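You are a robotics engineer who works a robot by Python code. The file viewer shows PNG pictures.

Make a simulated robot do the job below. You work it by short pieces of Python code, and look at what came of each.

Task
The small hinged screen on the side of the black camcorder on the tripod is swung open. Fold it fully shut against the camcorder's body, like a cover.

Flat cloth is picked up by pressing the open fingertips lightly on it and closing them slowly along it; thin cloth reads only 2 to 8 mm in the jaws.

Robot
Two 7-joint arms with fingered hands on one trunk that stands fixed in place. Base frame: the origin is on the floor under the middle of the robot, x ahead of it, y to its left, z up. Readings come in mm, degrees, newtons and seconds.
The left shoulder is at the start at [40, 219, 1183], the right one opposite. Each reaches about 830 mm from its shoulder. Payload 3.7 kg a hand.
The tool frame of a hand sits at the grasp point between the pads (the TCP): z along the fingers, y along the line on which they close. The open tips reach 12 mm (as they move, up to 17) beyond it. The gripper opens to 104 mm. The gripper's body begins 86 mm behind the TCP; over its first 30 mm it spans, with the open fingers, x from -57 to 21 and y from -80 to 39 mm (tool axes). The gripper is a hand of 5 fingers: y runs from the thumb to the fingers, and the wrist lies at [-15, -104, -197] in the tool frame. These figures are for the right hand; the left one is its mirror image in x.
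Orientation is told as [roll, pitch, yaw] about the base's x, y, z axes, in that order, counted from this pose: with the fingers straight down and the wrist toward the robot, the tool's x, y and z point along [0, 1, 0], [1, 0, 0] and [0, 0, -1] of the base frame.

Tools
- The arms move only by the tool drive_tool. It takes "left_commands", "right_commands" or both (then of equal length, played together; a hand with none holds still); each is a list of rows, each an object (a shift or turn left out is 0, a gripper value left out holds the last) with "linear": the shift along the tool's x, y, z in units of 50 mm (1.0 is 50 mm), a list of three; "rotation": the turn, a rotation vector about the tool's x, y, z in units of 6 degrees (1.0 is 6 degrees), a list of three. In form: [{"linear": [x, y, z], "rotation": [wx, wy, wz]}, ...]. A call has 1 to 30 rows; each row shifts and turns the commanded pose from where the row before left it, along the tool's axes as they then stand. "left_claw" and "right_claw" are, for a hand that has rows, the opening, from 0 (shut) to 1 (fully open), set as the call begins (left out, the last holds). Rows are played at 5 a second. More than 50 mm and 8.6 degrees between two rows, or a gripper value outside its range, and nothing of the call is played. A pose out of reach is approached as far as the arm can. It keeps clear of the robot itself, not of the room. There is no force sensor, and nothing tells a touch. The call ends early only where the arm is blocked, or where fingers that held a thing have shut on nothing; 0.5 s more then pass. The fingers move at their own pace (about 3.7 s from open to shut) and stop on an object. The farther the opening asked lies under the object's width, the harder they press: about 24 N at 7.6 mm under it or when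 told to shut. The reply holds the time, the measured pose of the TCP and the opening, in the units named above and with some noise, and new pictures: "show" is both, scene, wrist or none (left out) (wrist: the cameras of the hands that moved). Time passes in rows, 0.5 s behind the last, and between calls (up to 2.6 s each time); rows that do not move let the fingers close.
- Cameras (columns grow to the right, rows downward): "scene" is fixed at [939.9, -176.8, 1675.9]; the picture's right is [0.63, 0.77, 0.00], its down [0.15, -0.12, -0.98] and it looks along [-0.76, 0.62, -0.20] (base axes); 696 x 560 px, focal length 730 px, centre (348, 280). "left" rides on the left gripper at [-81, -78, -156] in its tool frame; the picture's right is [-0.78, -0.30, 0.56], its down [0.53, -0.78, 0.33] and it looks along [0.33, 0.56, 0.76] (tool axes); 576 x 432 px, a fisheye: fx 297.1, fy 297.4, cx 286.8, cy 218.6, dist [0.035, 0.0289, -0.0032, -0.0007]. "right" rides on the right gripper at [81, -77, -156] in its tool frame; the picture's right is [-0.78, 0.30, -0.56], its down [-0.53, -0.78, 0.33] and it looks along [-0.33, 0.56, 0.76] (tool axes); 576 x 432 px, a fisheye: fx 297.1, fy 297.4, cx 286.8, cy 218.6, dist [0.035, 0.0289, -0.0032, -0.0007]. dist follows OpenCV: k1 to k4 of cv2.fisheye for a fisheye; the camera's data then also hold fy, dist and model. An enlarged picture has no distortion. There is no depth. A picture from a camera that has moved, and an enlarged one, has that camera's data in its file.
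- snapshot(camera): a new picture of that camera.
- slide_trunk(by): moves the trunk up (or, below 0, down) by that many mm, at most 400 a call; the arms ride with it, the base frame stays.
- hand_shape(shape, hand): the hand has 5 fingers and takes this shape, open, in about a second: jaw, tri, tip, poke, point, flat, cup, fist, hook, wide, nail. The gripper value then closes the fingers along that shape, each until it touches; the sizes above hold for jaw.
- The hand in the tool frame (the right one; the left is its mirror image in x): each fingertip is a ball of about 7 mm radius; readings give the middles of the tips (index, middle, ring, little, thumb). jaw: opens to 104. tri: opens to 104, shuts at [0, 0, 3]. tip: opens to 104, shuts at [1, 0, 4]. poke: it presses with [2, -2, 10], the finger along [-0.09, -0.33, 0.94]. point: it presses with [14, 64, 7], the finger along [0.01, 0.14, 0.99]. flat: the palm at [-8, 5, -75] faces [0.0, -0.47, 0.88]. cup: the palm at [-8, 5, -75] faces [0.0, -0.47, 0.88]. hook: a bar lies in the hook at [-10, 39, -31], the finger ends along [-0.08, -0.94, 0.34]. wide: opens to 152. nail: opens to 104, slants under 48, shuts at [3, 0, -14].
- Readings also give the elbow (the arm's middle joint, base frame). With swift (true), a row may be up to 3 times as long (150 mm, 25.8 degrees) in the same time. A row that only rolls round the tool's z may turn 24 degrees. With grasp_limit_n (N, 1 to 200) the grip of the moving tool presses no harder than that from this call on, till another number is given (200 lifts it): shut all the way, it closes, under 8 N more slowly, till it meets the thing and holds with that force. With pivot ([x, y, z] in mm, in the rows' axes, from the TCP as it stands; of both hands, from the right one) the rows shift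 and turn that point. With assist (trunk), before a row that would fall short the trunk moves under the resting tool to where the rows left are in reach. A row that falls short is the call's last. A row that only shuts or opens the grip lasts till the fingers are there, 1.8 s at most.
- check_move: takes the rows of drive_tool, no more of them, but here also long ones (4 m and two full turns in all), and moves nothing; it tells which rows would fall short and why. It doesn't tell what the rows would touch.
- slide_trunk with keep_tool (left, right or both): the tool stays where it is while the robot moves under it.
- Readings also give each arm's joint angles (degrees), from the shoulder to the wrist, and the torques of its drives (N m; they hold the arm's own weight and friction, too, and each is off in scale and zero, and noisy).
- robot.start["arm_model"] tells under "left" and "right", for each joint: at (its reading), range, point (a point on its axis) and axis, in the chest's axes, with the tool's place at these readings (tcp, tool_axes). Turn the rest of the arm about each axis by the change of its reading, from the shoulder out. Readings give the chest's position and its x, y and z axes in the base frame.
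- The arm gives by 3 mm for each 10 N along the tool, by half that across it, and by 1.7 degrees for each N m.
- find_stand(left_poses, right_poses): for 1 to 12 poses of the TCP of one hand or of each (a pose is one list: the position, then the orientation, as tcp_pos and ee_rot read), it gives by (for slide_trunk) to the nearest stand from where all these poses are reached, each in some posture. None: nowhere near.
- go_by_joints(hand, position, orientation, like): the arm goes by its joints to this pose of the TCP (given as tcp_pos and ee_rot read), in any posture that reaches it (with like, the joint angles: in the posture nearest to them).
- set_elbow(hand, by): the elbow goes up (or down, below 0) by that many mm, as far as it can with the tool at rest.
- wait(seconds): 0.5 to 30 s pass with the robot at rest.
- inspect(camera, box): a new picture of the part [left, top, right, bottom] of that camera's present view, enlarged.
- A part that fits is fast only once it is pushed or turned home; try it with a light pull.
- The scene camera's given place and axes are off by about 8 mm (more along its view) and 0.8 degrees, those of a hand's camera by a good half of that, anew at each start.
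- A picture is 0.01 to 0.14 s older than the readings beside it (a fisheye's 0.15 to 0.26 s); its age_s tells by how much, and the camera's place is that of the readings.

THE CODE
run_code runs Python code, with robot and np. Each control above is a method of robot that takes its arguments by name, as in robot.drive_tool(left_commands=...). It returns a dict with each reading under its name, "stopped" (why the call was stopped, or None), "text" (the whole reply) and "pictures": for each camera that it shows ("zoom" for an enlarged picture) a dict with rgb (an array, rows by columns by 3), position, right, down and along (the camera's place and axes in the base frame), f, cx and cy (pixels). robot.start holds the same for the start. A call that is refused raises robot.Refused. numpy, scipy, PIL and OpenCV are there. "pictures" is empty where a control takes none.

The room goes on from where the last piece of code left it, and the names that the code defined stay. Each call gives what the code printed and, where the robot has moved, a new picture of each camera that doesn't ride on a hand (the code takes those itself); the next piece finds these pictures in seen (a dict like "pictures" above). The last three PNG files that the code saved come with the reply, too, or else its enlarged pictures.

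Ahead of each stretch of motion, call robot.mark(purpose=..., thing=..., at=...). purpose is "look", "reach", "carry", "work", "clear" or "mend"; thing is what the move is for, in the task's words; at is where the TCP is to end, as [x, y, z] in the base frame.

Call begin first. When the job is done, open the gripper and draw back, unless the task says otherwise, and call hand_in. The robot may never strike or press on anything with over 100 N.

Request:
begin()

```text
The code runs in /workdir/runs/start0.
t: 0.0
left_tcp_pos: [246.9, 348.6, 1508.4]
left_ee_rot: [0.0, 0.0, 0.0]
left_finger_gap: 103.7
left_shape: jaw
left_fingertips: [[-6.2, 57.7, 3.1], [10.5, 59.1, 4.8], [27.8, 60.1, -0.2], [42.7, 57.3, -19.4], [0.3, -58.6, 2.8]]
left_joint angles: [9.7, 144.4, 43.0, 58.3, 131.1, -113.2, 10.3]
left_joint torques: [1.77, 9.25, 1.79, -2.68, -0.16, 0.63, 0.0]
left_elbow: [10.2, 393.7, 1447.2]
right_tcp_pos: [294.9, 25.0, 1478.4]
right_ee_rot: [-0.1, 0.1, 0.1]
right_finger_gap: 103.7
right_shape: jaw
right_fingertips: [[6.0, 58.4, 2.8], [-11.0, 58.5, 4.2], [-28.6, 59.5, 0.0], [-43.1, 56.9, -18.9], [0.0, -59.6, 2.4]]
right_joint angles: [159.3, 1.7, -81.8, 53.7, -67.2, 115.2, -120.4]
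right_joint torques: [6.77, 3.98, 2.29, -3.89, -0.46, -0.4, 0.02]
right_elbow: [152.8, -209.0, 1482.2]
trunk travel left (down, up): [-420.0, 52.0]
chest position: [-0.2, 1.7, 1181.8]
chest axes: [[1.0, 0.0, 0.0], [0.0, 1.0, -0.0016], [0.0, 0.0016, 1.0]]
at 0 s; pictures: scene
```

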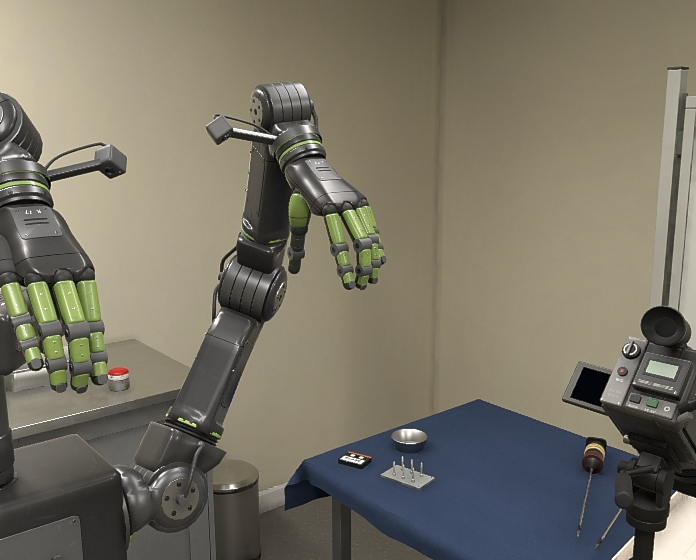

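```python
from PIL import Image
import json
print(robot.start.keys())
print(robot.start['arm_model'])
z=robot.inspect(camera='scene',box=[536,290,696,480])
Image.fromarray(z['pictures']['zoom']['rgb']).save('z.png')
print({k:v for k,v in z['pictures']['zoom'].items() if k!='rgb'})
l=robot.snapshot(camera='left'); r=robot.snapshot(camera='right')
Image.fromarray(l['pictures']['left']['rgb']).save('l.png')
Image.fromarray(r['pictures']['right']['rgb']).save('r.png')
print({k:v for k,v in l['pictures']['left'].items() if k!='rgb'})
print({k:v for k,v in r['pictures']['right'].items() if k!='rgb'})
```

```text
dict_keys(['stopped', 'text', 't', 'left_tcp_pos', 'left_ee_rot', 'left_finger_gap', 'left_shape', 'left_fingertips', 'left_joint angles', 'left_joint torques', 'left_elbow', 'right_tcp_pos', 'right_ee_rot', 'right_finger_gap', 'right_shape', 'right_fingertips', 'right_joint angles', 'right_joint torques', 'right_elbow', 'trunk travel left (down, up)', 'chest position', 'chest axes', 'pictures', 'arm_model'])
{'left': {'at': [9.69, 144.37, 42.97, 58.27, 131.14, -113.22, 10.29], 'range': [[-66.0, 170.0], [-23.0, 147.0], [-147.0, 147.0], [2.0, 144.0], [-164.0, 164.0], [-115.0, 115.0], [-172.0, 172.0]], 'point': [[40.0, 148.7, 0.8], [40.0, 217.2, 0.9], [27.0, 272.5, 77.3], [9.7, 390.5, 265.7], [45.9, 390.6, 354.4], [142.4, 357.5, 525.3], [175.5, 357.6, 481.4]], 'axis': [[0.0, -1.0, -0.0016], [0.9857, -0.0003, 0.1684], [0.1368, -0.5812, -0.8021], [0.7437, 0.5952, -0.3044], [-0.4846, 0.1663, -0.8588], [-0.1425, -0.9837, -0.1101], [-0.6021, -0.0021, 0.7984]], 'slides': [False, False, False, False, False, False, False], 'tcp': [246.9, 343.0, 328.1], 'tool_axes': [[-0.0001, 1.0, 0.0025], [1.0, 0.0001, 0.0004], [0.0004, 0.0025, -1.0]]}, 'right': {'at': [159.27, 1.7, -81.78, 53.74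, -67.25, 115.16, -120.38], 'range': [[-66.0, 170.0], [-23.0, 147.0], [-147.0, 147.0], [2.0, 144.0], [-164.0, 164.0], [-115.0, 115.0], [-172.0, 172.0]], 'point': [[40.0, -152.5, 0.3], [40.0, -221.0, 0.2], [73.7, -224.0, 89.2], [149.8, -211.1, 298.3], [167.2, -150.3, 370.3], [189.1, 4.8, 493.2], [222.2, 4.9, 449.2]], 'axis': [[0.0, -1.0, -0.0016], [0.9352, 0.0006, -0.354], [0.3539, -0.0311, 0.9348], [-0.9271, -0.1434, 0.3462], [0.1099, 0.7792, 0.6171], [-0.6889, 0.5073, -0.5178], [0.6018, 0.002, -0.7987]], 'slides': [False, False, False, False, False, False, False], 'tcp': [293.6, 20.3, 295.9], 'tool_axes': [[0.0002, 1.0, 0.0027], [1.0, -0.0002, -0.0001], [-0.0001, 0.0027, -1.0]]}}
{'position': array([ 939.9, -176.8, 1675.9]), 'right': array([0.6323, 0.7747, 0.    ]), 'down': array([ 0.1516, -0.1237, -0.9807]), 'along': array([-0.7598,  0.62  , -0.1957]), 'f': 2151.9, 'cx': -329.7, 'cy': -29.5, 'age_s': 0.025}
{'position': array([ 167. ,  267. , 1664.4]), 'right': array([-0.2954, -0.7761, -0.5572]), 'down': array([-0.7767,  0.5347, -0.333 ]), 'along': array([ 0.5563,  0.3344, -0.7608]), 'f': 297.1, 'cx': 286.8, 'cy': 218.6, 'fy': 297.4, 'dist': array([ 0.035 ,  0.0289, -0.0032, -0.0007]), 'model': 'fisheye', 'age_s': 0.168}
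{'position': array([ 214.7,  106.3, 1632. ]), 'right': array([ 0.2966, -0.7764,  0.5562]), 'down': array([-0.777 , -0.5347, -0.3321]), 'along': array([ 0.5553, -0.3336, -0.7618]), 'f': 297.1, 'cx': 286.8, 'cy': 218.6, 'fy': 297.4, 'dist': array([ 0.035 ,  0.0289, -0.0032, -0.0007]), 'model': 'fisheye', 'age_s': 0.204}
at 0 s; pictures: z.png, l.png, r.png
```

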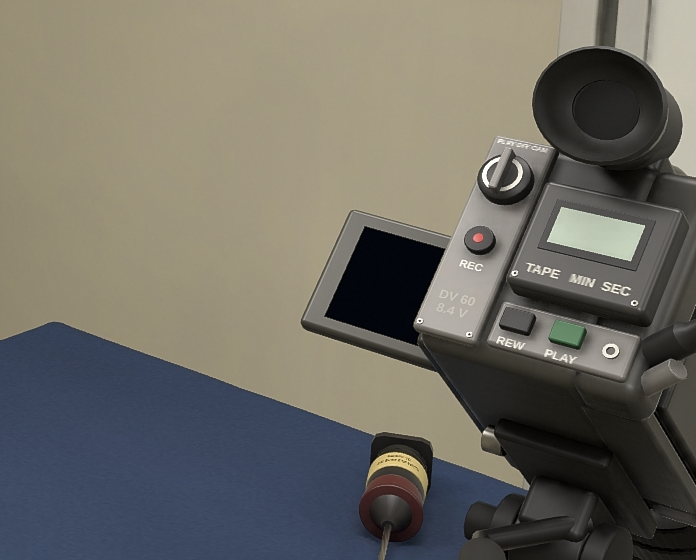

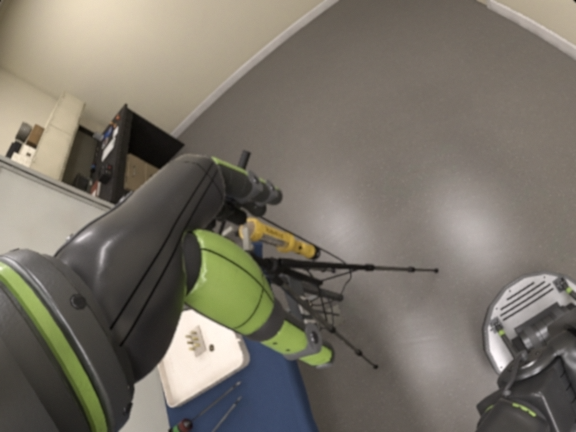

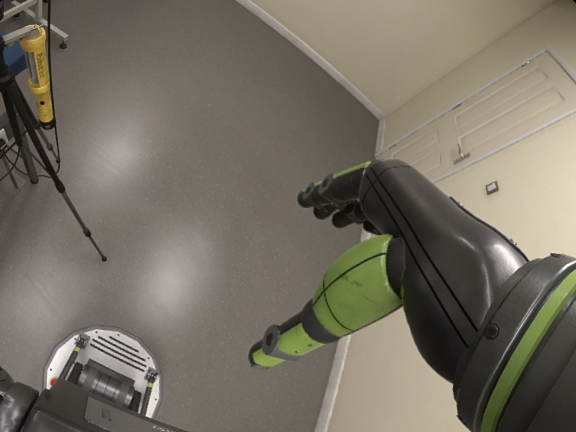

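```python
def zoom(cam,box,name):
    z=robot.inspect(camera=cam,box=box)['pictures']['zoom']
    Image.fromarray(z['rgb']).save(name)
    print(name,z['rgb'].shape,{k:(np.round(v,4).tolist() if not isinstance(v,str) else v) for k,v in z.items() if k!='rgb'})
    return z
z1=zoom('scene',[476,290,696,560],'z1.png')
z2=zoom('scene',[550,345,650,425],'z2.png')
z3=zoom('left',[170,120,370,320],'z3.png')
```

```text
z1.png (560, 696, 3) {'position': [939.9, -176.8, 1675.9], 'right': [0.6323, 0.7747, 0.0], 'down': [0.1516, -0.1237, -0.9807], 'along': [-0.7598, 0.62, -0.1957], 'f': 1514.3, 'cx': -25.8, 'cy': -20.7, 'age_s': 0.025}
z2.png (560, 696, 3) {'position': [939.9, -176.8, 1675.9], 'right': [0.6323, 0.7747, 0.0], 'down': [0.1516, -0.1237, -0.9807], 'along': [-0.7598, 0.62, -0.1957], 'f': 5081.6, 'cx': -1405.9, 'cy': -450.8, 'age_s': 0.025}
z3.png (576, 576, 3) {'position': [167.0, 267.0, 1664.4], 'right': [-0.2954, -0.7761, -0.5572], 'down': [-0.7767, 0.5347, -0.333], 'along': [0.5563, 0.3344, -0.7608], 'f': 789.0, 'cx': 339.1, 'cy': 283.5, 'age_s': 0.168}
at 0 s; pictures: z1.png, z2.png, z3.png
```

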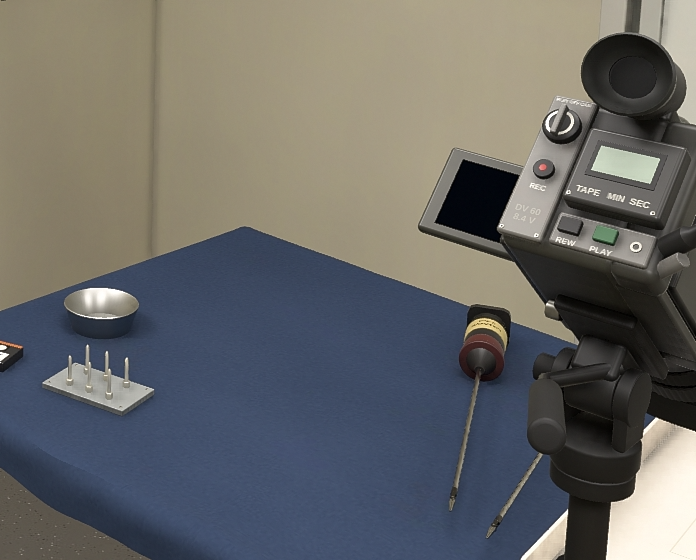

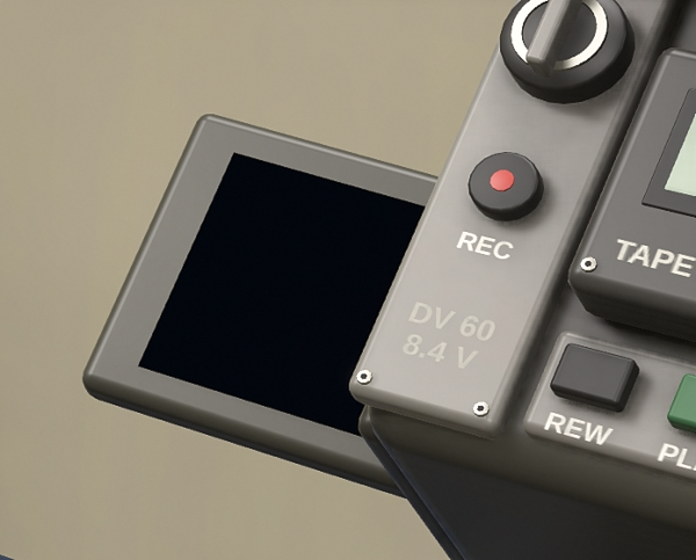

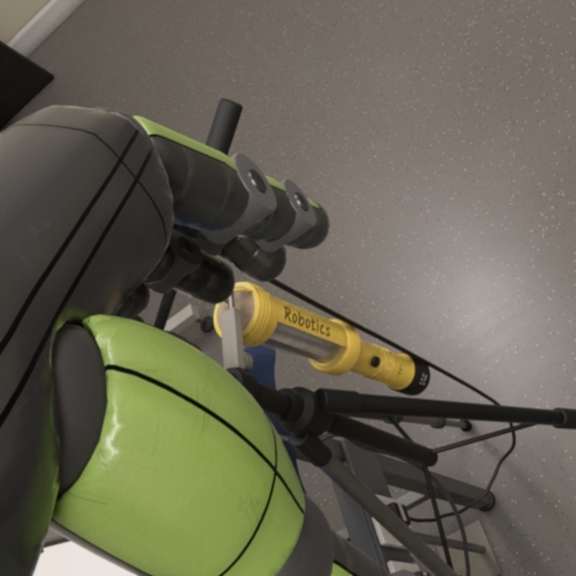

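```python
import cv2
from scipy.spatial.transform import Rotation as Rot
from scipy.optimize import least_squares
np.set_printoptions(precision=3,suppress=True)
def ray(c,u,v):
    if c.get('model')=='fisheye':
        K=np.array([[c['f'],0,c['cx']],[0,c['fy'],c['cy']],[0,0,1]])
        x,y=cv2.fisheye.undistortPoints(np.array([[[u,v]]],float),K,np.array(c['dist'],float))[0,0]
    else:
        x=(u-c['cx'])/c['f']; y=(v-c['cy'])/c['f']
    d=x*np.array(c['right'])+y*np.array(c['down'])+np.array(c['along'])
    return np.array(c['position'],float),d/np.linalg.norm(d)
def proj(c,P):
    P=np.atleast_2d(P)-np.array(c['position'])
    X=P@np.array(c['right']);Y=P@np.array(c['down']);Z=P@np.array(c['along'])
    if c.get('model')=='fisheye':
        r=np.hypot(X,Y);th=np.arctan2(r,Z);k=c['dist']
        td=th*(1+k[0]*th**2+k[1]*th**4+k[2]*th**6+k[3]*th**8)
        return np.c_[c['cx']+c['f']*td*X/r,c['cy']+c['fy']*td*Y/r]
    return np.c_[c['cx']+c['f']*X/Z,c['cy']+c['f']*Y/Z]
def tri(rays):
    A=np.zeros((3,3));b=np.zeros(3)
    for o,d in rays:
        M=np.eye(3)-np.outer(d,d);A+=M;b+=M@o
    p=np.linalg.solve(A,b)
    return p,[np.linalg.norm(np.cross(p-o,d)) for o,d in rays]
L0=l['pictures']['left'];R0=r['pictures']['right'];S0=robot.start['pictures']['scene']
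print('foot',tri([ray(L0,437,270),ray(R0,104,259)]))
print('colbottom',tri([ray(z3,430,458),ray(R0,35,181)]))
o,d=ray(z1,588,520)
for s in range(500,1000,50):print(s,o+s*d)
z4=zoom('right',[0,0,120,120],'z4.png')
z5=zoom('scene',[596,300,696,440],'z5.png')
z6=zoom('scene',[596,400,696,540],'z6.png')
```

```text
foot (array([529.459, 276.847,  -5.114]), [np.float64(1.7637252487246706), np.float64(1.7637252487247022)])
colbottom (array([483.931, 563.239, 766.225]), [np.float64(66.03332298518231), np.float64(66.0333229851823)])
500 [ 742.207  214.669 1435.755]
550 [ 722.437  253.816 1411.741]
600 [ 702.668  292.963 1387.726]
650 [ 682.899  332.109 1363.712]
700 [ 663.129  371.256 1339.697]
750 [ 643.36   410.403 1315.683]
800 [ 623.591  449.55  1291.668]
850 [ 603.821  488.697 1267.654]
900 [ 584.052  527.844 1243.639]
950 [ 564.283  566.991 1219.625]
z4.png (576, 576, 3) {'position': [214.7, 106.3, 1632.0], 'right': [0.2966, -0.7764, 0.5562], 'down': [-0.777, -0.5347, -0.3321], 'along': [0.5553, -0.3336, -0.7618], 'f': 326.2, 'cx': 699.2, 'cy': 699.2, 'age_s': 0.204}
z5.png (560, 696, 3) {'position': [939.9, -176.8, 1675.9], 'right': [0.6323, 0.7747, 0.0], 'down': [0.1516, -0.1237, -0.9807], 'along': [-0.7598, 0.62, -0.1957], 'f': 2920.4, 'cx': -696.0, 'cy': -80.0, 'age_s': 0.025}
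z6.png (560, 696, 3) {'position': [939.9, -176.8, 1675.9], 'right': [0.6323, 0.7747, 0.0], 'down': [0.1516, -0.1237, -0.9807], 'along': [-0.7598, 0.62, -0.1957], 'f': 2920.4, 'cx': -696.0, 'cy': -480.0, 'age_s': 0.025}
at 0 s; pictures: z4.png, z5.png, z6.png
```

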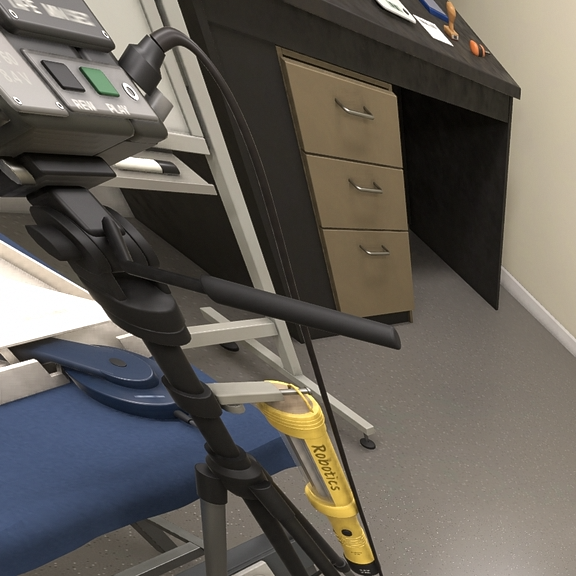

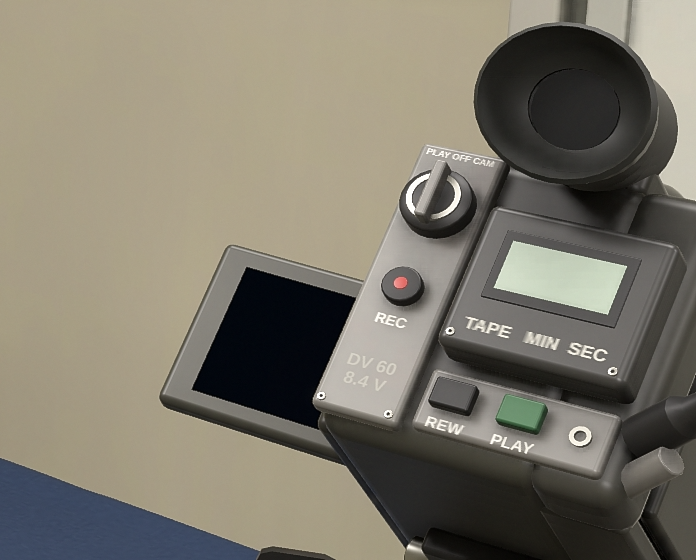

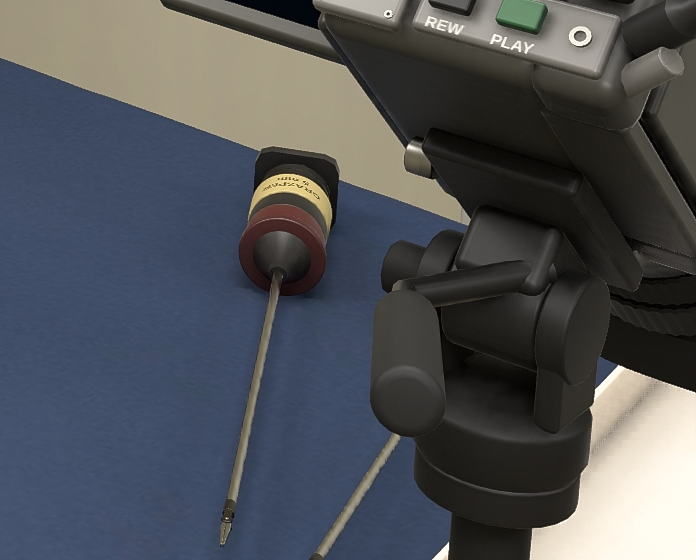

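```python
z7=zoom('right',[0,0,40,40],'z7.png')
z8=zoom('scene',[600,360,696,440],'z8.png')
```

```text
z7.png (576, 576, 3) {'position': [214.7, 106.3, 1632.0], 'right': [0.2966, -0.7764, 0.5562], 'down': [-0.777, -0.5347, -0.3321], 'along': [0.5553, -0.3336, -0.7618], 'f': 447.4, 'cx': 959.1, 'cy': 959.1, 'age_s': 0.204}
z8.png (560, 696, 3) {'position': [939.9, -176.8, 1675.9], 'right': [0.6323, 0.7747, 0.0], 'down': [0.1516, -0.1237, -0.9807], 'along': [-0.7598, 0.62, -0.1957], 'f': 5110.8, 'cx': -1740.0, 'cy': -560.0, 'age_s': 0.025}
at 0 s; pictures: z7.png, z8.png
```

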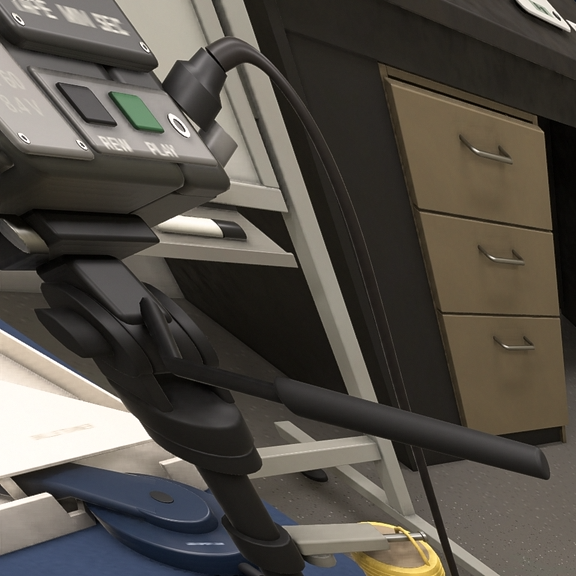

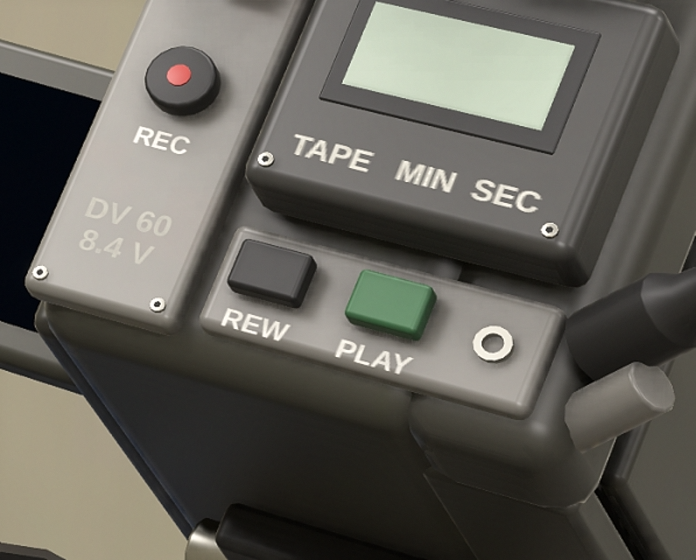

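```python
pairs={'s1':((40,272),(24,138)),'s2':((157,304),(81,144)),'s3':((265,159),(18,19)),'s4':((549,230),(145,47)),'ring':((492,343),(179,125)),'play':((390,298),(139,110))}
PT={}
for k,(a,b) in pairs.items():
    p,e=tri([ray(z8,*a),ray(z7,*b)]);PT[k]=p;print(k,p,np.round(e,1))
print('handle end',tri([ray(z6,408,398),ray(z7,545,462)]))
print('handle end',tri([ray(z6,408,398),ray(z7,545,462),ray(z3,231,102)]))
def nrm(v): return np.array(v)/np.linalg.norm(v)
print(nrm(PT['s2']-PT['s1']),nrm(PT['s4']-PT['s3']))
def plane(c,a,b): return nrm(np.cross(ray(c,*a)[1],ray(c,*b)[1]))
def vdir(ns):
    u,s,vt=np.linalg.svd(np.array(ns));return vt[-1],s
nx=[plane(z8,(40,272),(157,304)),plane(z8,(265,159),(549,230)),plane(z7,(18,19),(145,47)),np.array([0,0,1.])]
print('right',vdir(nx),vdir(nx[:3]))
nu=[plane(z5,(313,400),(426,146)),plane(z2,(139,367),(233,153))]
nf=[plane(z6,(320,25),(408,140)),plane(z6,(543,113),(640,250))]
rr=vdir(nx)[0];rr*=np.sign(rr[0])
for n in nu: print('up',nrm(np.cross(n,rr)))
for n in nf: print('fw',nrm(np.cross(n,rr)))
```

```text
s1 [ 494.327  573.453 1365.543] [3.6 3.6]
s2 [ 514.999  575.153 1365.573] [3.5 3.5]
s3 [ 525.059  587.912 1390.684] [3.5 3.5]
s4 [ 571.668  591.237 1390.741] [3.5 3.5]
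ring [ 567.021  585.193 1371.886] [3.6 3.6]
play [ 550.78   583.022 1375.221] [3.5 3.5]
handle end (array([ 603.5  ,  440.318, 1326.609]), [np.float64(3.191123686041167), np.float64(3.191123686041297)])
handle end (array([ 602.655,  443.024, 1324.976]), [np.float64(3.232465651626175), np.float64(4.211450403439624), np.float64(2.559786415524999)])
[0.997 0.082 0.001] [0.997 0.071 0.001]
right (array([0.997, 0.075, 0.   ]), array([1.967, 0.361, 0.002])) (array([-0.998, -0.066, -0.004]), array([1.728, 0.113, 0.001]))
up [ 0.051 -0.678 -0.734]
up [ 0.049 -0.653 -0.756]
fw [ 0.056 -0.755  0.653]
fw [ 0.057 -0.762  0.645]
at 0 s; pictures: none, as the robot has not moved
```

```python
Rr=nrm([0.997,0.075,0]);pit=np.radians(40.8)
h=np.cross([0,0,1],Rr)
Ff=h*np.cos(pit)-np.array([0,0,1])*np.sin(pit);Uu=np.cross(Rr,Ff)
C=np.c_[Rr,Ff,Uu];O=PT['s1'].copy()
print(C)
toC=lambda p:(np.array(p)-O)@C
frC=lambda q:O+np.array(q)@C.T
for k in PT:print(k,toC(PT[k]))
for a,b in [((233,153),(425,206)),((139,367),(362,435)),((210,114),(438,176)),((92,399),(403,497))]:
    n=plane(z2,a,b);print('screen dir',nrm(np.cross(n,Uu))@C)
for nm,px in [('top',(203,115)),('bot',(82,385)),('dtop',(233,153)),('dbot',(139,367)),('botin',(403,497))]:
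    o,d=ray(z2,*px);oc=toC(o);dc=d@C
    print(nm,[np.round(oc+dc*(f-oc[1])/dc[1],0).tolist() for f in (40,60,80,100,120,140)])
for nm,px in [('paneltop',(426,146)),('panelbot',(313,400)),('bodytopR',(690,200))]:
    o,d=ray(z5,*px);oc=toC(o);dc=d@C
    print(nm,[np.round(oc+dc*(f-oc[1])/dc[1],0).tolist() for f in (0,5)])
print(proj(L0,frC([[0,0,0],[0,0,80],[-90,100,0],[-90,100,70],[0,100,0]])))
print(toC(L0['position']),toC(S0['position']),toC([40,219,1183]),toC([246.9, 348.6, 1508.4]))
z9=zoom('left',[60,150,260,350],'z9.png')
```

```text
[[ 0.997 -0.057 -0.049]
 [ 0.075  0.755  0.652]
 [ 0.    -0.653  0.757]]
s1 [0. 0. 0.]
s2 [20.741  0.089  0.117]
s3 [31.73  -7.259 26.946]
s4 [78.457 -7.432 26.871]
ring [73.37   0.589  8.888]
play [57.011 -2.306 10.793]
screen dir [0.997 0.073 0.   ]
screen dir [0.998 0.06  0.   ]
screen dir [ 0.997  0.074 -0.   ]
screen dir [0.998 0.07  0.   ]
top [[-68.0, 40.0, 59.0], [-79.0, 60.0, 67.0], [-90.0, 80.0, 76.0], [-101.0, 100.0, 84.0], [-112.0, 120.0, 92.0], [-123.0, 140.0, 100.0]]
bot [[-69.0, 40.0, 2.0], [-80.0, 60.0, 8.0], [-91.0, 80.0, 15.0], [-101.0, 100.0, 21.0], [-112.0, 120.0, 28.0], [-123.0, 140.0, 35.0]]
dtop [[-60.0, 40.0, 53.0], [-70.0, 60.0, 61.0], [-81.0, 80.0, 69.0], [-92.0, 100.0, 77.0], [-103.0, 120.0, 85.0], [-113.0, 140.0, 93.0]]
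dbot [[-60.0, 40.0, 8.0], [-70.0, 60.0, 15.0], [-81.0, 80.0, 22.0], [-92.0, 100.0, 28.0], [-103.0, 120.0, 35.0], [-113.0, 140.0, 42.0]]
botin [[-4.0, 40.0, -2.0], [-14.0, 60.0, 5.0], [-23.0, 80.0, 11.0], [-32.0, 100.0, 18.0], [-42.0, 120.0, 24.0], [-51.0, 140.0, 31.0]]
paneltop [[-0.0, 0.0, 90.0], [-3.0, 5.0, 93.0]]
panelbot [[-2.0, 0.0, 2.0], [-4.0, 5.0, 3.0]]
bodytopR [[78.0, 0.0, 90.0], [76.0, 5.0, 93.0]]
[[192.238 223.753]
 [147.642 230.098]
 [202.941 294.52 ]
 [166.145 301.345]
 [194.075 255.863]]
[-349.393 -408.022   42.599] [ 388.038 -794.433 -275.751] [-479.636 -122.487 -346.87 ] [-263.597 -249.029  -26.24 ]
z9.png (576, 576, 3) {'position': [167.0, 267.0, 1664.4], 'right': [-0.2954, -0.7761, -0.5572], 'down': [-0.7767, 0.5347, -0.333], 'along': [0.5563, 0.3344, -0.7608], 'f': 645.2, 'cx': 634.3, 'cy': 195.4, 'age_s': 0.168}
at 0 s; pictures: z9.png
```

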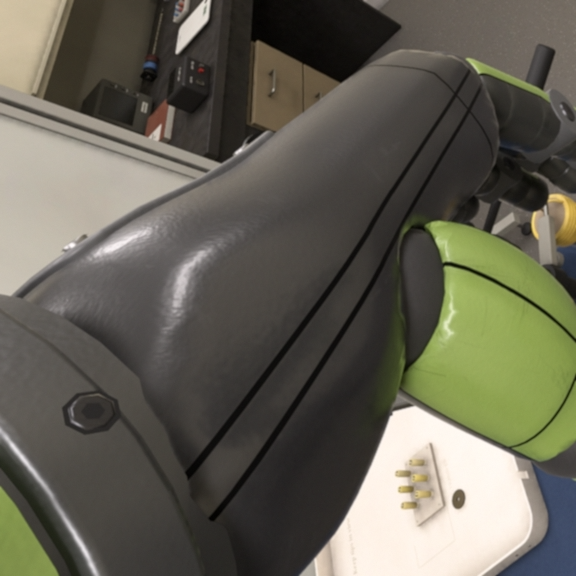

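```python
print('table',tri([ray(z1,452,508),ray(L0,241,398)]),tri([ray(z1,490,537),ray(L0,240,383)]))
B0=np.array([[0,1,0],[1,0,0],[0,0,-1.]]).T
def rpy2R(e): return Rot.from_euler('xyz',e,degrees=True).as_matrix()@B0
def R2rpy(R): return Rot.from_matrix(R@B0.T).as_euler('xyz',degrees=True)
def rows_from(p0,R0_,poses):
    rows=[];p=np.array(p0,float);R=R0_
    for p1,R1 in poses:
        rows.append({'linear':(R.T@(p1-p)/50).tolist(),'rotation':(Rot.from_matrix(R.T@R1).as_rotvec(degrees=True)/6).tolist()})
        p,R=p1,R1
    return rows
TIP=np.array([-14,63,0.])  # middle of the index tip ball, point shape
def orient(b,a,roll):
    # b: finger dips toward -u ; a: leans toward -f (about the hinge axis); roll about finger
    Rc=np.array([[0,1,0],[0,0,1],[1,0,0.]]).T
    Rc=Rot.from_euler('z',-a,degrees=True).as_matrix()@Rot.from_euler('y',b,degrees=True).as_matrix()@Rc@Rot.from_euler('z',roll,degrees=True).as_matrix()
    return C@Rc
p0=np.array(robot.start['left_tcp_pos']);Rs=rpy2R(robot.start['left_ee_rot'])
def seg(pa,Ra,pb,Rb,ss):
    ta=pa+Ra@TIP;tb=pb+Rb@TIP;rv=Rot.from_matrix(Ra.T@Rb).as_rotvec()
    out=[]
    for s in ss:
        R=Ra@Rot.from_rotvec(rv*s).as_matrix();out.append((ta+(tb-ta)*s-R@TIP,R))
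    return out
for b,a,ro in [(30,5,0),(30,5,20),(20,5,0),(15,5,20),(40,5,10)]:
    R1=orient(b,a,ro);p1=frC([-150,125,52])-R1@TIP
    p2=frC([-80,125,52])-R1@TIP;p3=frC([-65,60,52])-R1@TIP;p4=frC([-20,30,52])-R1@TIP
    ps=seg(p0,Rs,p1,R1,np.linspace(0,1,16)[1:])+seg(p1,R1,p2,R1,[.5,1])+seg(p2,R1,p3,R1,[.5,1])+seg(p3,R1,p4,R1,[.5,1])
    print(b,a,ro,p1,R2rpy(R1),'wrist',p1+R1@[15,-104,-197],'ang',np.degrees(Rot.from_matrix(Rs.T@R1).magnitude()))
    print(robot.check_move(left_commands=rows_from(p0,Rs,ps))['text'])
```

```text
table (array([234.083, 961.517, 926.505]), [np.float64(3.27582888387593), np.float64(3.2758288838759397)]) (array([281.163, 950.114, 924.495]), [np.float64(2.5778402406063945), np.float64(2.5778402406064296)])
30 5 0 [ 306.754  665.229 1271.021] [-63.174 -43.161  51.235] wrist [  84.559  680.113 1254.964] ang 74.20402186995429
every row is in reach
left fingertips at the last pose, as now bent (base frame): [[471.0, 629.0, 1377.0], [473.0, 642.0, 1366.0], [470.0, 657.0, 1357.0], [452.0, 672.0, 1352.0], [417.0, 567.0, 1293.0]]
30 5 20 [ 311.304  685.817 1263.419] [-48.928 -59.932  33.293] wrist [  95.369  733.48  1232.597] ang 70.87425903605764
every row is in reach
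left fingertips at the last pose, as now bent (base frame): [[472.0, 632.0, 1378.0], [476.0, 647.0, 1373.0], [476.0, 664.0, 1368.0], [461.0, 683.0, 1366.0], [423.0, 605.0, 1275.0]]
20 5 0 [ 316.918  662.294 1268.074] [-72.488 -46.955  64.357] wrist [  98.538  651.924 1222.767] ang 82.55028123173956
every row is in reach
left fingertips at the last pose, as now bent (base frame): [[472.0, 629.0, 1377.0], [474.0, 642.0, 1367.0], [471.0, 656.0, 1357.0], [452.0, 670.0, 1349.0], [437.0, 561.0, 1288.0]]
15 5 20 [ 324.672  682.393 1260.052] [-68.435 -67.456  60.646] wrist [ 114.167  693.094 1186.411] ang 82.59719827150154
every row is in reach
left fingertips at the last pose, as now bent (base frame): [[473.0, 632.0, 1379.0], [476.0, 648.0, 1374.0], [474.0, 665.0, 1369.0], [456.0, 681.0, 1364.0], [451.0, 599.0, 1269.0]]
40 5 10 [ 299.837  679.1   1270.383] [-50.323 -46.068  31.79 ] wrist [  83.661  734.769 1274.739] ang 64.29865145569885
every row is in reach
left fingertips at the last pose, as now bent (base frame): [[471.0, 630.0, 1378.0], [474.0, 644.0, 1369.0], [474.0, 660.0, 1362.0], [459.0, 680.0, 1360.0], [402.0, 593.0, 1290.0]]
at 0 s; pictures: scene
```

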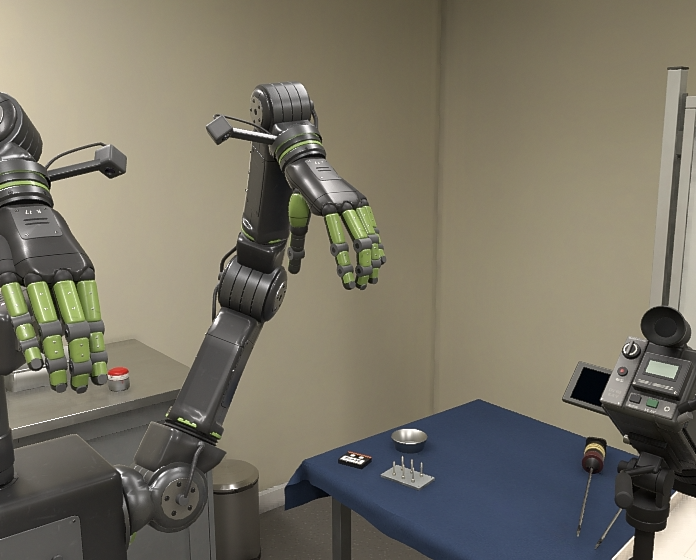

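```python
R1=orient(25,5,10)
pA=frC([-175,-10,40])-R1@TIP
robot.mark(purpose='reach',thing='hinged screen of the camcorder',at=pA.tolist())
r_=robot.hand_shape(shape='point',hand='left');print(r_['text'])
def ease(n):
    t=np.linspace(0,1,n+1)[1:];return 0.5-0.5*np.cos(np.pi*t)
ps=seg(p0,Rs,pA,R1,ease(16))
r_=robot.drive_tool(left_commands=rows_from(p0,Rs,ps));print(r_['text'])
cur=(pA,R1);print(pA,R2rpy(R1))
L1=robot.snapshot(camera='left')['pictures']['left'];Image.fromarray(L1['rgb']).save('l1.png')
```

```text
t: 1.6
left_tcp_pos: [247.0, 348.7, 1508.5]
left_ee_rot: [-0.1, 0.0, 0.0]
left_finger_gap: 96.0
left_shape: point
left_fingertips: [[-14.1, 63.2, -1.8], [8.7, -8.4, -55.1], [25.6, -10.5, -60.3], [38.0, -10.7, -61.8], [-18.2, 33.7, -26.9]]
left_joint angles: [9.7, 144.4, 43.0, 58.2, 131.2, -113.2, 10.3]
left_joint torques: [1.92, 9.52, 1.85, -2.73, -0.18, 0.62, -0.02]
left_elbow: [10.2, 393.7, 1447.2]
right_tcp_pos: [295.0, 25.1, 1478.9]
right_ee_rot: [-0.2, 0.1, 0.1]
right_finger_gap: 103.7
right_shape: jaw
right_fingertips: [[6.0, 58.4, 2.8], [-11.0, 58.5, 4.2], [-28.6, 59.5, 0.0], [-43.1, 56.9, -18.9], [0.0, -59.6, 2.4]]
right_joint angles: [159.3, 1.6, -81.8, 53.5, -67.3, 115.2, -120.6]
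right_joint torques: [6.67, 4.26, 2.19, -3.82, -0.45, -0.41, 0.04]
right_elbow: [151.2, -208.7, 1479.8]
trunk travel left (down, up): [-420.0, 52.0]
chest position: [-0.3, 1.7, 1181.8]
chest axes: [[1.0, 0.0, 0.0001], [0.0, 1.0, -0.0016], [-0.0001, 0.0016, 1.0]]
t: 5.8
left_tcp_pos: [296.7, 560.8, 1345.4]
left_ee_rot: [-63.0, -54.2, 51.3]
left_finger_gap: 96.0
left_shape: point
left_fingertips: [[-14.1, 61.5, 0.0], [8.9, -6.8, -56.7], [25.1, -9.8, -62.6], [36.4, -10.3, -65.3], [-17.8, 31.6, -27.0]]
left_joint angles: [43.0, 50.0, 68.2, 111.1, 70.8, -94.6, 15.1]
left_joint torques: [4.89, 13.48, -1.14, 1.95, 0.14, 0.86, -0.02]
left_elbow: [175.5, 473.4, 1052.2]
right_tcp_pos: [293.5, 25.3, 1477.2]
right_ee_rot: [-0.2, 0.1, 0.1]
right_finger_gap: 103.7
right_shape: jaw
right_fingertips: [[6.0, 58.4, 2.8], [-11.0, 58.5, 4.2], [-28.6, 59.5, 0.0], [-43.1, 56.9, -18.9], [0.0, -59.6, 2.4]]
right_joint angles: [159.2, 2.0, -81.7, 54.2, -67.2, 115.1, -120.2]
right_joint torques: [6.59, 4.04, 2.27, -3.82, -0.43, -0.4, 0.04]
right_elbow: [148.0, -209.3, 1484.0]
left joints allow a turn about the tool's z of: [170.0, -90.0]
trunk travel left (down, up): [-420.0, 52.0]
chest position: [0.4, 3.0, 1183.4]
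chest axes: [[1.0, 0.0, -0.0004], [0.0, 1.0, -0.0025], [0.0004, 0.0025, 1.0]]
[ 296.674  562.169 1343.929] [-62.605 -54.329  51.061]
at 6 s; pictures: scene, l1.png
```

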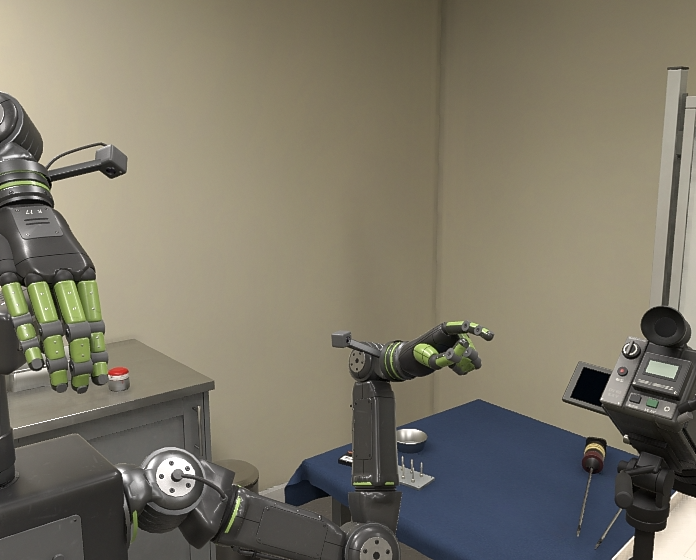

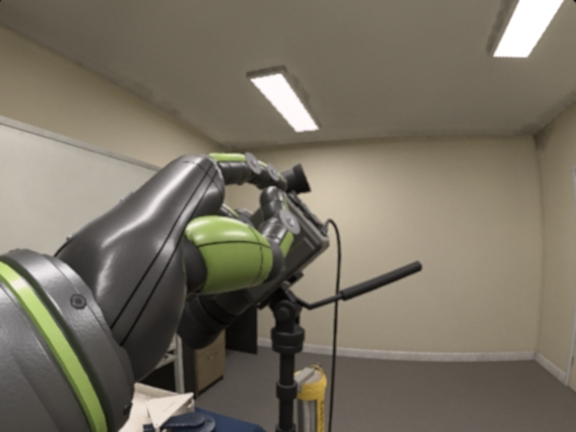

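```python
a1=zoom('left',[200,150,360,310],'a1.png')
a2=zoom('scene',[400,290,640,430],'a2.png')
tip=np.array(r_['left_tcp_pos'])+rpy2R(r_['left_ee_rot'])@np.array(r_['left_fingertips'][0])
print(tip,toC(tip),proj(a2,tip),proj(a1,tip),toC(a1['position']))
print(proj(a1,frC([[0,0,0],[0,0,90],[-100,100,21],[-100,100,84],[0,105,21]])))
rA=r_
```

```text
a1.png (576, 576, 3) {'position': [115.6, 497.4, 1366.7], 'right': [0.3315, -0.9433, 0.0167], 'down': [0.0737, 0.0082, -0.9973], 'along': [0.9406, 0.3318, 0.0722], 'f': 1016.0, 'cx': 313.4, 'cy': 245.1, 'age_s': 0.161}
a2.png (560, 696, 3) {'position': [939.9, -176.8, 1675.9], 'right': [0.6323, 0.7747, 0.0], 'down': [0.1516, -0.1237, -0.9807], 'along': [-0.7598, 0.62, -0.1957], 'f': 2117.3, 'cx': -150.8, 'cy': 48.0, 'age_s': 0.018}
[ 317.818  576.921 1402.629] [-175.752  -11.592   38.985] [[255.347 219.468]] [[279.204 151.11 ]] [-383.365  -36.66   -30.116]
[[456.69  324.193]
 [308.709 148.713]
 [115.55  484.521]
 [  0.267 322.74 ]
 [219.636 453.708]]
at 6 s; pictures: a1.png, a2.png
```

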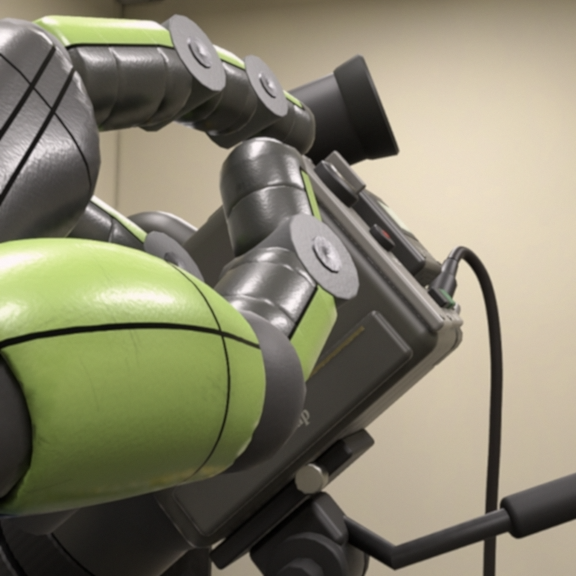

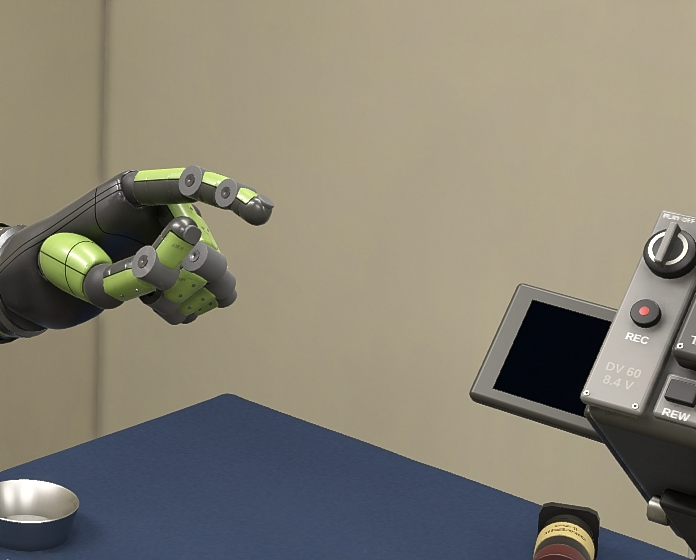

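```python
def hit(c,px,axis,val):
    o,d=ray(c,*px);oc=toC(o);dc=d@C
    return oc+dc*(val-oc[axis])/dc[axis]
for px in [(205,546),(412,352),(375,312),(447,325),(305,157),(312,478)]:print(px,hit(a1,px,0,0))
print('handle',tri([ray(z6,408,398),ray(L1,420,265)]))
print('knob',toC(tri([ray(z6,410,157),ray(a1,310,479)])[0]))
for b,a,ro in [(25,2,30),(25,2,40)]:
    R2=orient(b,a,ro);pB=frC([-160,140,55])-R2@TIP
    ps=seg(*cur,pB,R2,ease(9))
    q=pB
    for t_ in ([-85,145,55],[-70,70,55],[-20,35,55]):
        q2=frC(t_)-R2@TIP;ps+=seg(q,R2,q2,R2,[.33,.66,1]);q=q2
    print(robot.check_move(left_commands=rows_from(*cur,ps))['text'])
```

```text
(205, 546) [  0.    132.621  -3.025]
(412, 352) [ 0.    19.799  2.797]
(375, 312) [ 0.    21.009 23.547]
(447, 325) [0.    2.997 2.078]
(305, 157) [ 0.     3.244 88.466]
(312, 478) [ 0.    81.049 -9.397]
handle (array([ 602.899,  444.607, 1328.382]), [np.float64(0.5174834363069736), np.float64(0.5174834363067959)])
knob [ 5.974 83.985 -9.587]
every row is in reach
left fingertips at the last pose, as now bent (base frame): [[470.0, 632.0, 1385.0], [397.0, 657.0, 1333.0], [394.0, 673.0, 1328.0], [393.0, 686.0, 1327.0], [433.0, 630.0, 1365.0]]
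every row is in reach
left fingertips at the last pose, as now bent (base frame): [[470.0, 632.0, 1385.0], [401.0, 669.0, 1335.0], [398.0, 686.0, 1333.0], [398.0, 698.0, 1333.0], [434.0, 635.0, 1364.0]]
at 6 s; pictures: scene
```

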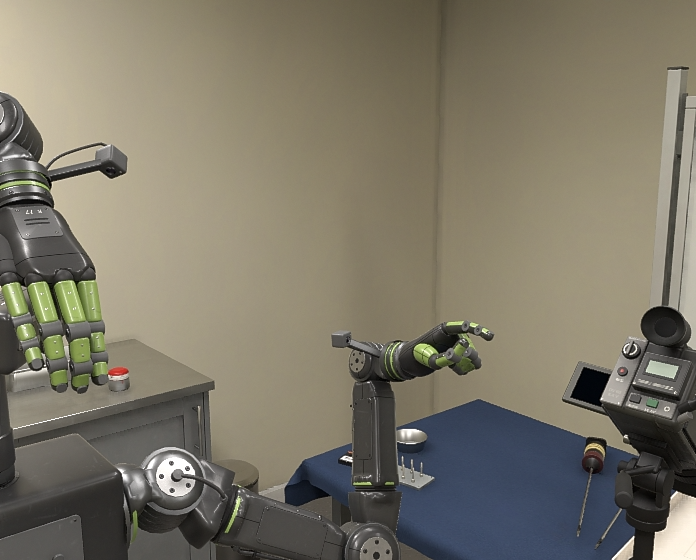

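```python
R2=orient(25,2,32);pB=frC([-150,145,55])-R2@TIP
robot.mark(purpose='reach',thing='hinged screen of the camcorder',at=pB.tolist())
ps=seg(*cur,pB,R2,ease(9))
r_=robot.drive_tool(left_commands=rows_from(*cur,ps));cur=(pB,R2)
def rep(r_):
    R=rpy2R(r_['left_ee_rot']);p=np.array(r_['left_tcp_pos'])
    tip=p+R@np.array(r_['left_fingertips'][0])
    print('stopped',r_['stopped'],'tcp',p,'err(C)',(p-cur[0])@C,'tipC',toC(tip),'cmd tipC',toC(cur[0]+cur[1]@TIP))
    for k in ('left_fingertips','left_joint angles','left_joint torques','left_elbow'):print(k,r_[k])
    return tip
tip=rep(r_);rB=r_
L2=robot.snapshot(camera='left')['pictures']['left'];Image.fromarray(L2['rgb']).save('l2.png')
b1=zoom('left',[240,70,400,230],'b1.png')
b2=zoom('scene',[480,330,680,490],'b2.png')
print(proj(b1,tip),proj(b2,tip))
```

```text
stopped None tcp [ 314.1  711.8 1252.3] err(C) [-1.489 -2.246 -0.049] tipC [-152.     143.608   53.88 ] cmd tipC [-150.  145.   55.]
left_fingertips [[-14.1, 61.5, 0.0], [8.9, -6.8, -56.7], [25.1, -9.8, -62.6], [36.4, -10.3, -65.3], [-17.8, 31.6, -27.0]]
left_joint angles [40.8, 58.8, 76.6, 63.1, 81.3, -95.3, -43.0]
left_joint torques [3.98, 17.38, -0.84, 4.88, 0.53, 0.59, 0.02]
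left_elbow [139.6, 501.6, 1077.2]
b1.png (576, 576, 3) {'position': [127.8, 660.6, 1239.5], 'right': [0.2741, -0.9148, -0.2967], 'down': [0.1463, 0.3445, -0.9274], 'along': [0.9505, 0.2107, 0.2283], 'f': 952.2, 'cx': 164.2, 'cy': 537.5, 'age_s': 0.18}
b2.png (560, 696, 3) {'position': [939.9, -176.8, 1675.9], 'right': [0.6323, 0.7747, 0.0], 'down': [0.1516, -0.1237, -0.9807], 'along': [-0.7598, 0.62, -0.1957], 'f': 2540.8, 'cx': -459.4, 'cy': -172.4, 'age_s': 0.038}
[[134.669 440.912]] [[244.351 192.41 ]]
at 8 s; pictures: scene, l2.png, b1.png, b2.png
```

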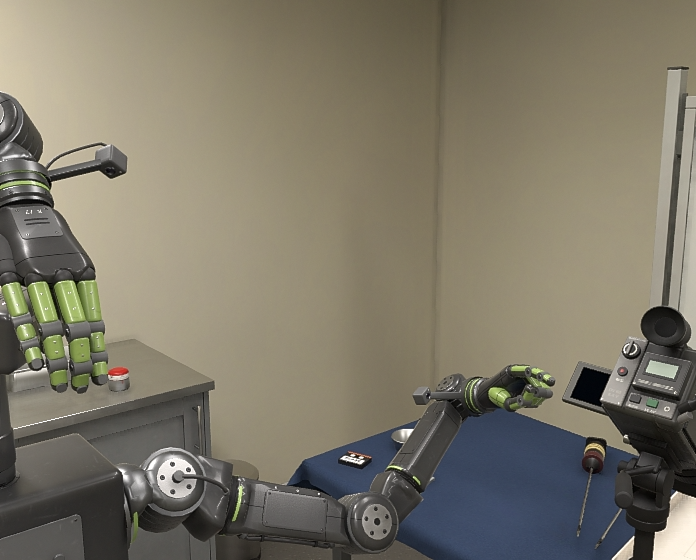

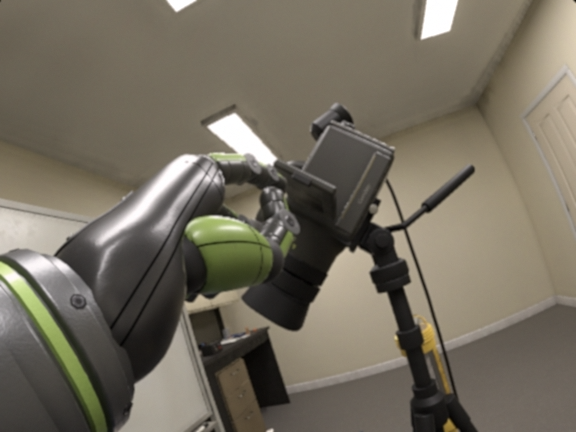

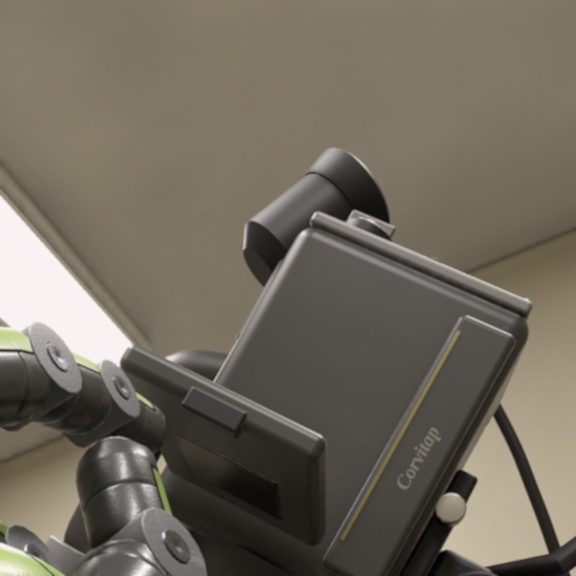

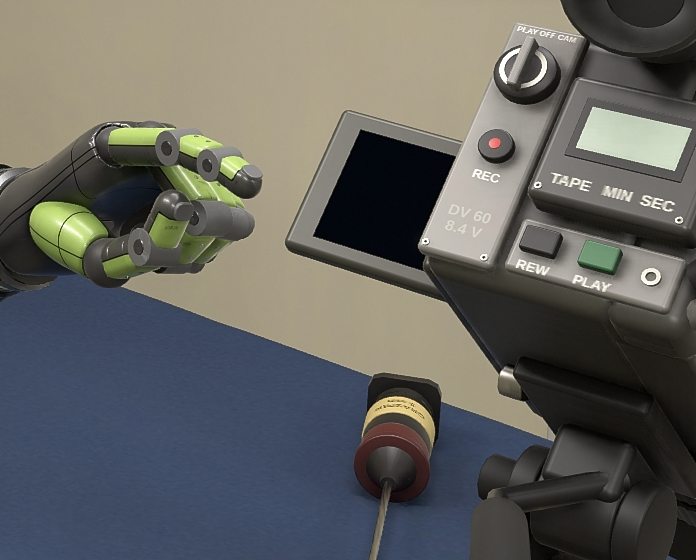

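```python
b3=zoom('left',[268,150,358,240],'b3.png')
im=(255*(b3['rgb']/255.)**0.55).astype(np.uint8)
Image.fromarray(im).resize((1152,1152),Image.BICUBIC).save('b3.png')
for nm,a,b in [('top',(203,116),(132,346)),('bot',(83,388),(325,437))]:
    p,e=tri([ray(z2,*a),ray(b1,*b)]);print(nm,toC(p),e)
for nm,a,b in [('paneltop',(426,146),(315,211)),('panelbot',(313,403),(531,301)),]:
    p,e=tri([ray(z5,*a),ray(b1,*b)]);print(nm,toC(p),e)
p,e=tri([ray(a1,310,479),ray(b1,450,508)]);print('knob',toC(p),e)
p,e=tri([ray(a1,412,352),ray(b1,513,337)]);print('plate',toC(p),e)
p,e=tri([ray(a1,375,312),ray(b1,463,316)]);print('plate',toC(p),e)
p,e=tri([ray(a1,363,329),ray(b1,458,332)]);print('stripe',toC(p),e)
print(toC(b1['position']))
```

```text
b3.png (576, 576, 3) {'position': [127.8, 660.6, 1239.5], 'right': [0.2741, -0.9148, -0.2967], 'down': [0.1463, 0.3445, -0.9274], 'along': [0.9505, 0.2107, 0.2283], 'f': 1844.4, 'cx': 118.5, 'cy': 440.3, 'age_s': 0.18}
top [-107.187  113.496   87.154] [np.float64(1.7002411554188845), np.float64(1.7002411554187613)]
bot [-107.299  111.941   24.412] [np.float64(0.4844240368564606), np.float64(0.4844240368567143)]
paneltop [-3.557  8.986 93.264] [np.float64(1.2537476627407247), np.float64(1.253747662740698)]
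panelbot [-4.438  7.319  2.353] [np.float64(0.9227227841325586), np.float64(0.9227227841326172)]
knob [14.994 86.601 -9.357] [np.float64(0.9735751790396759), np.float64(0.9735751790401006)]
plate [ 2.488 20.201  1.997] [np.float64(1.0104922178610545), np.float64(1.0104922178611244)]
plate [ 1.548 21.271 22.446] [np.float64(1.3065987497796328), np.float64(1.3065987497798273)]
stripe [-0.743 28.701 20.451] [np.float64(1.0177995064276366), np.float64(1.017799506427815)]
[-358.957  168.956  -20.666]
at 8 s; pictures: b3.png
```

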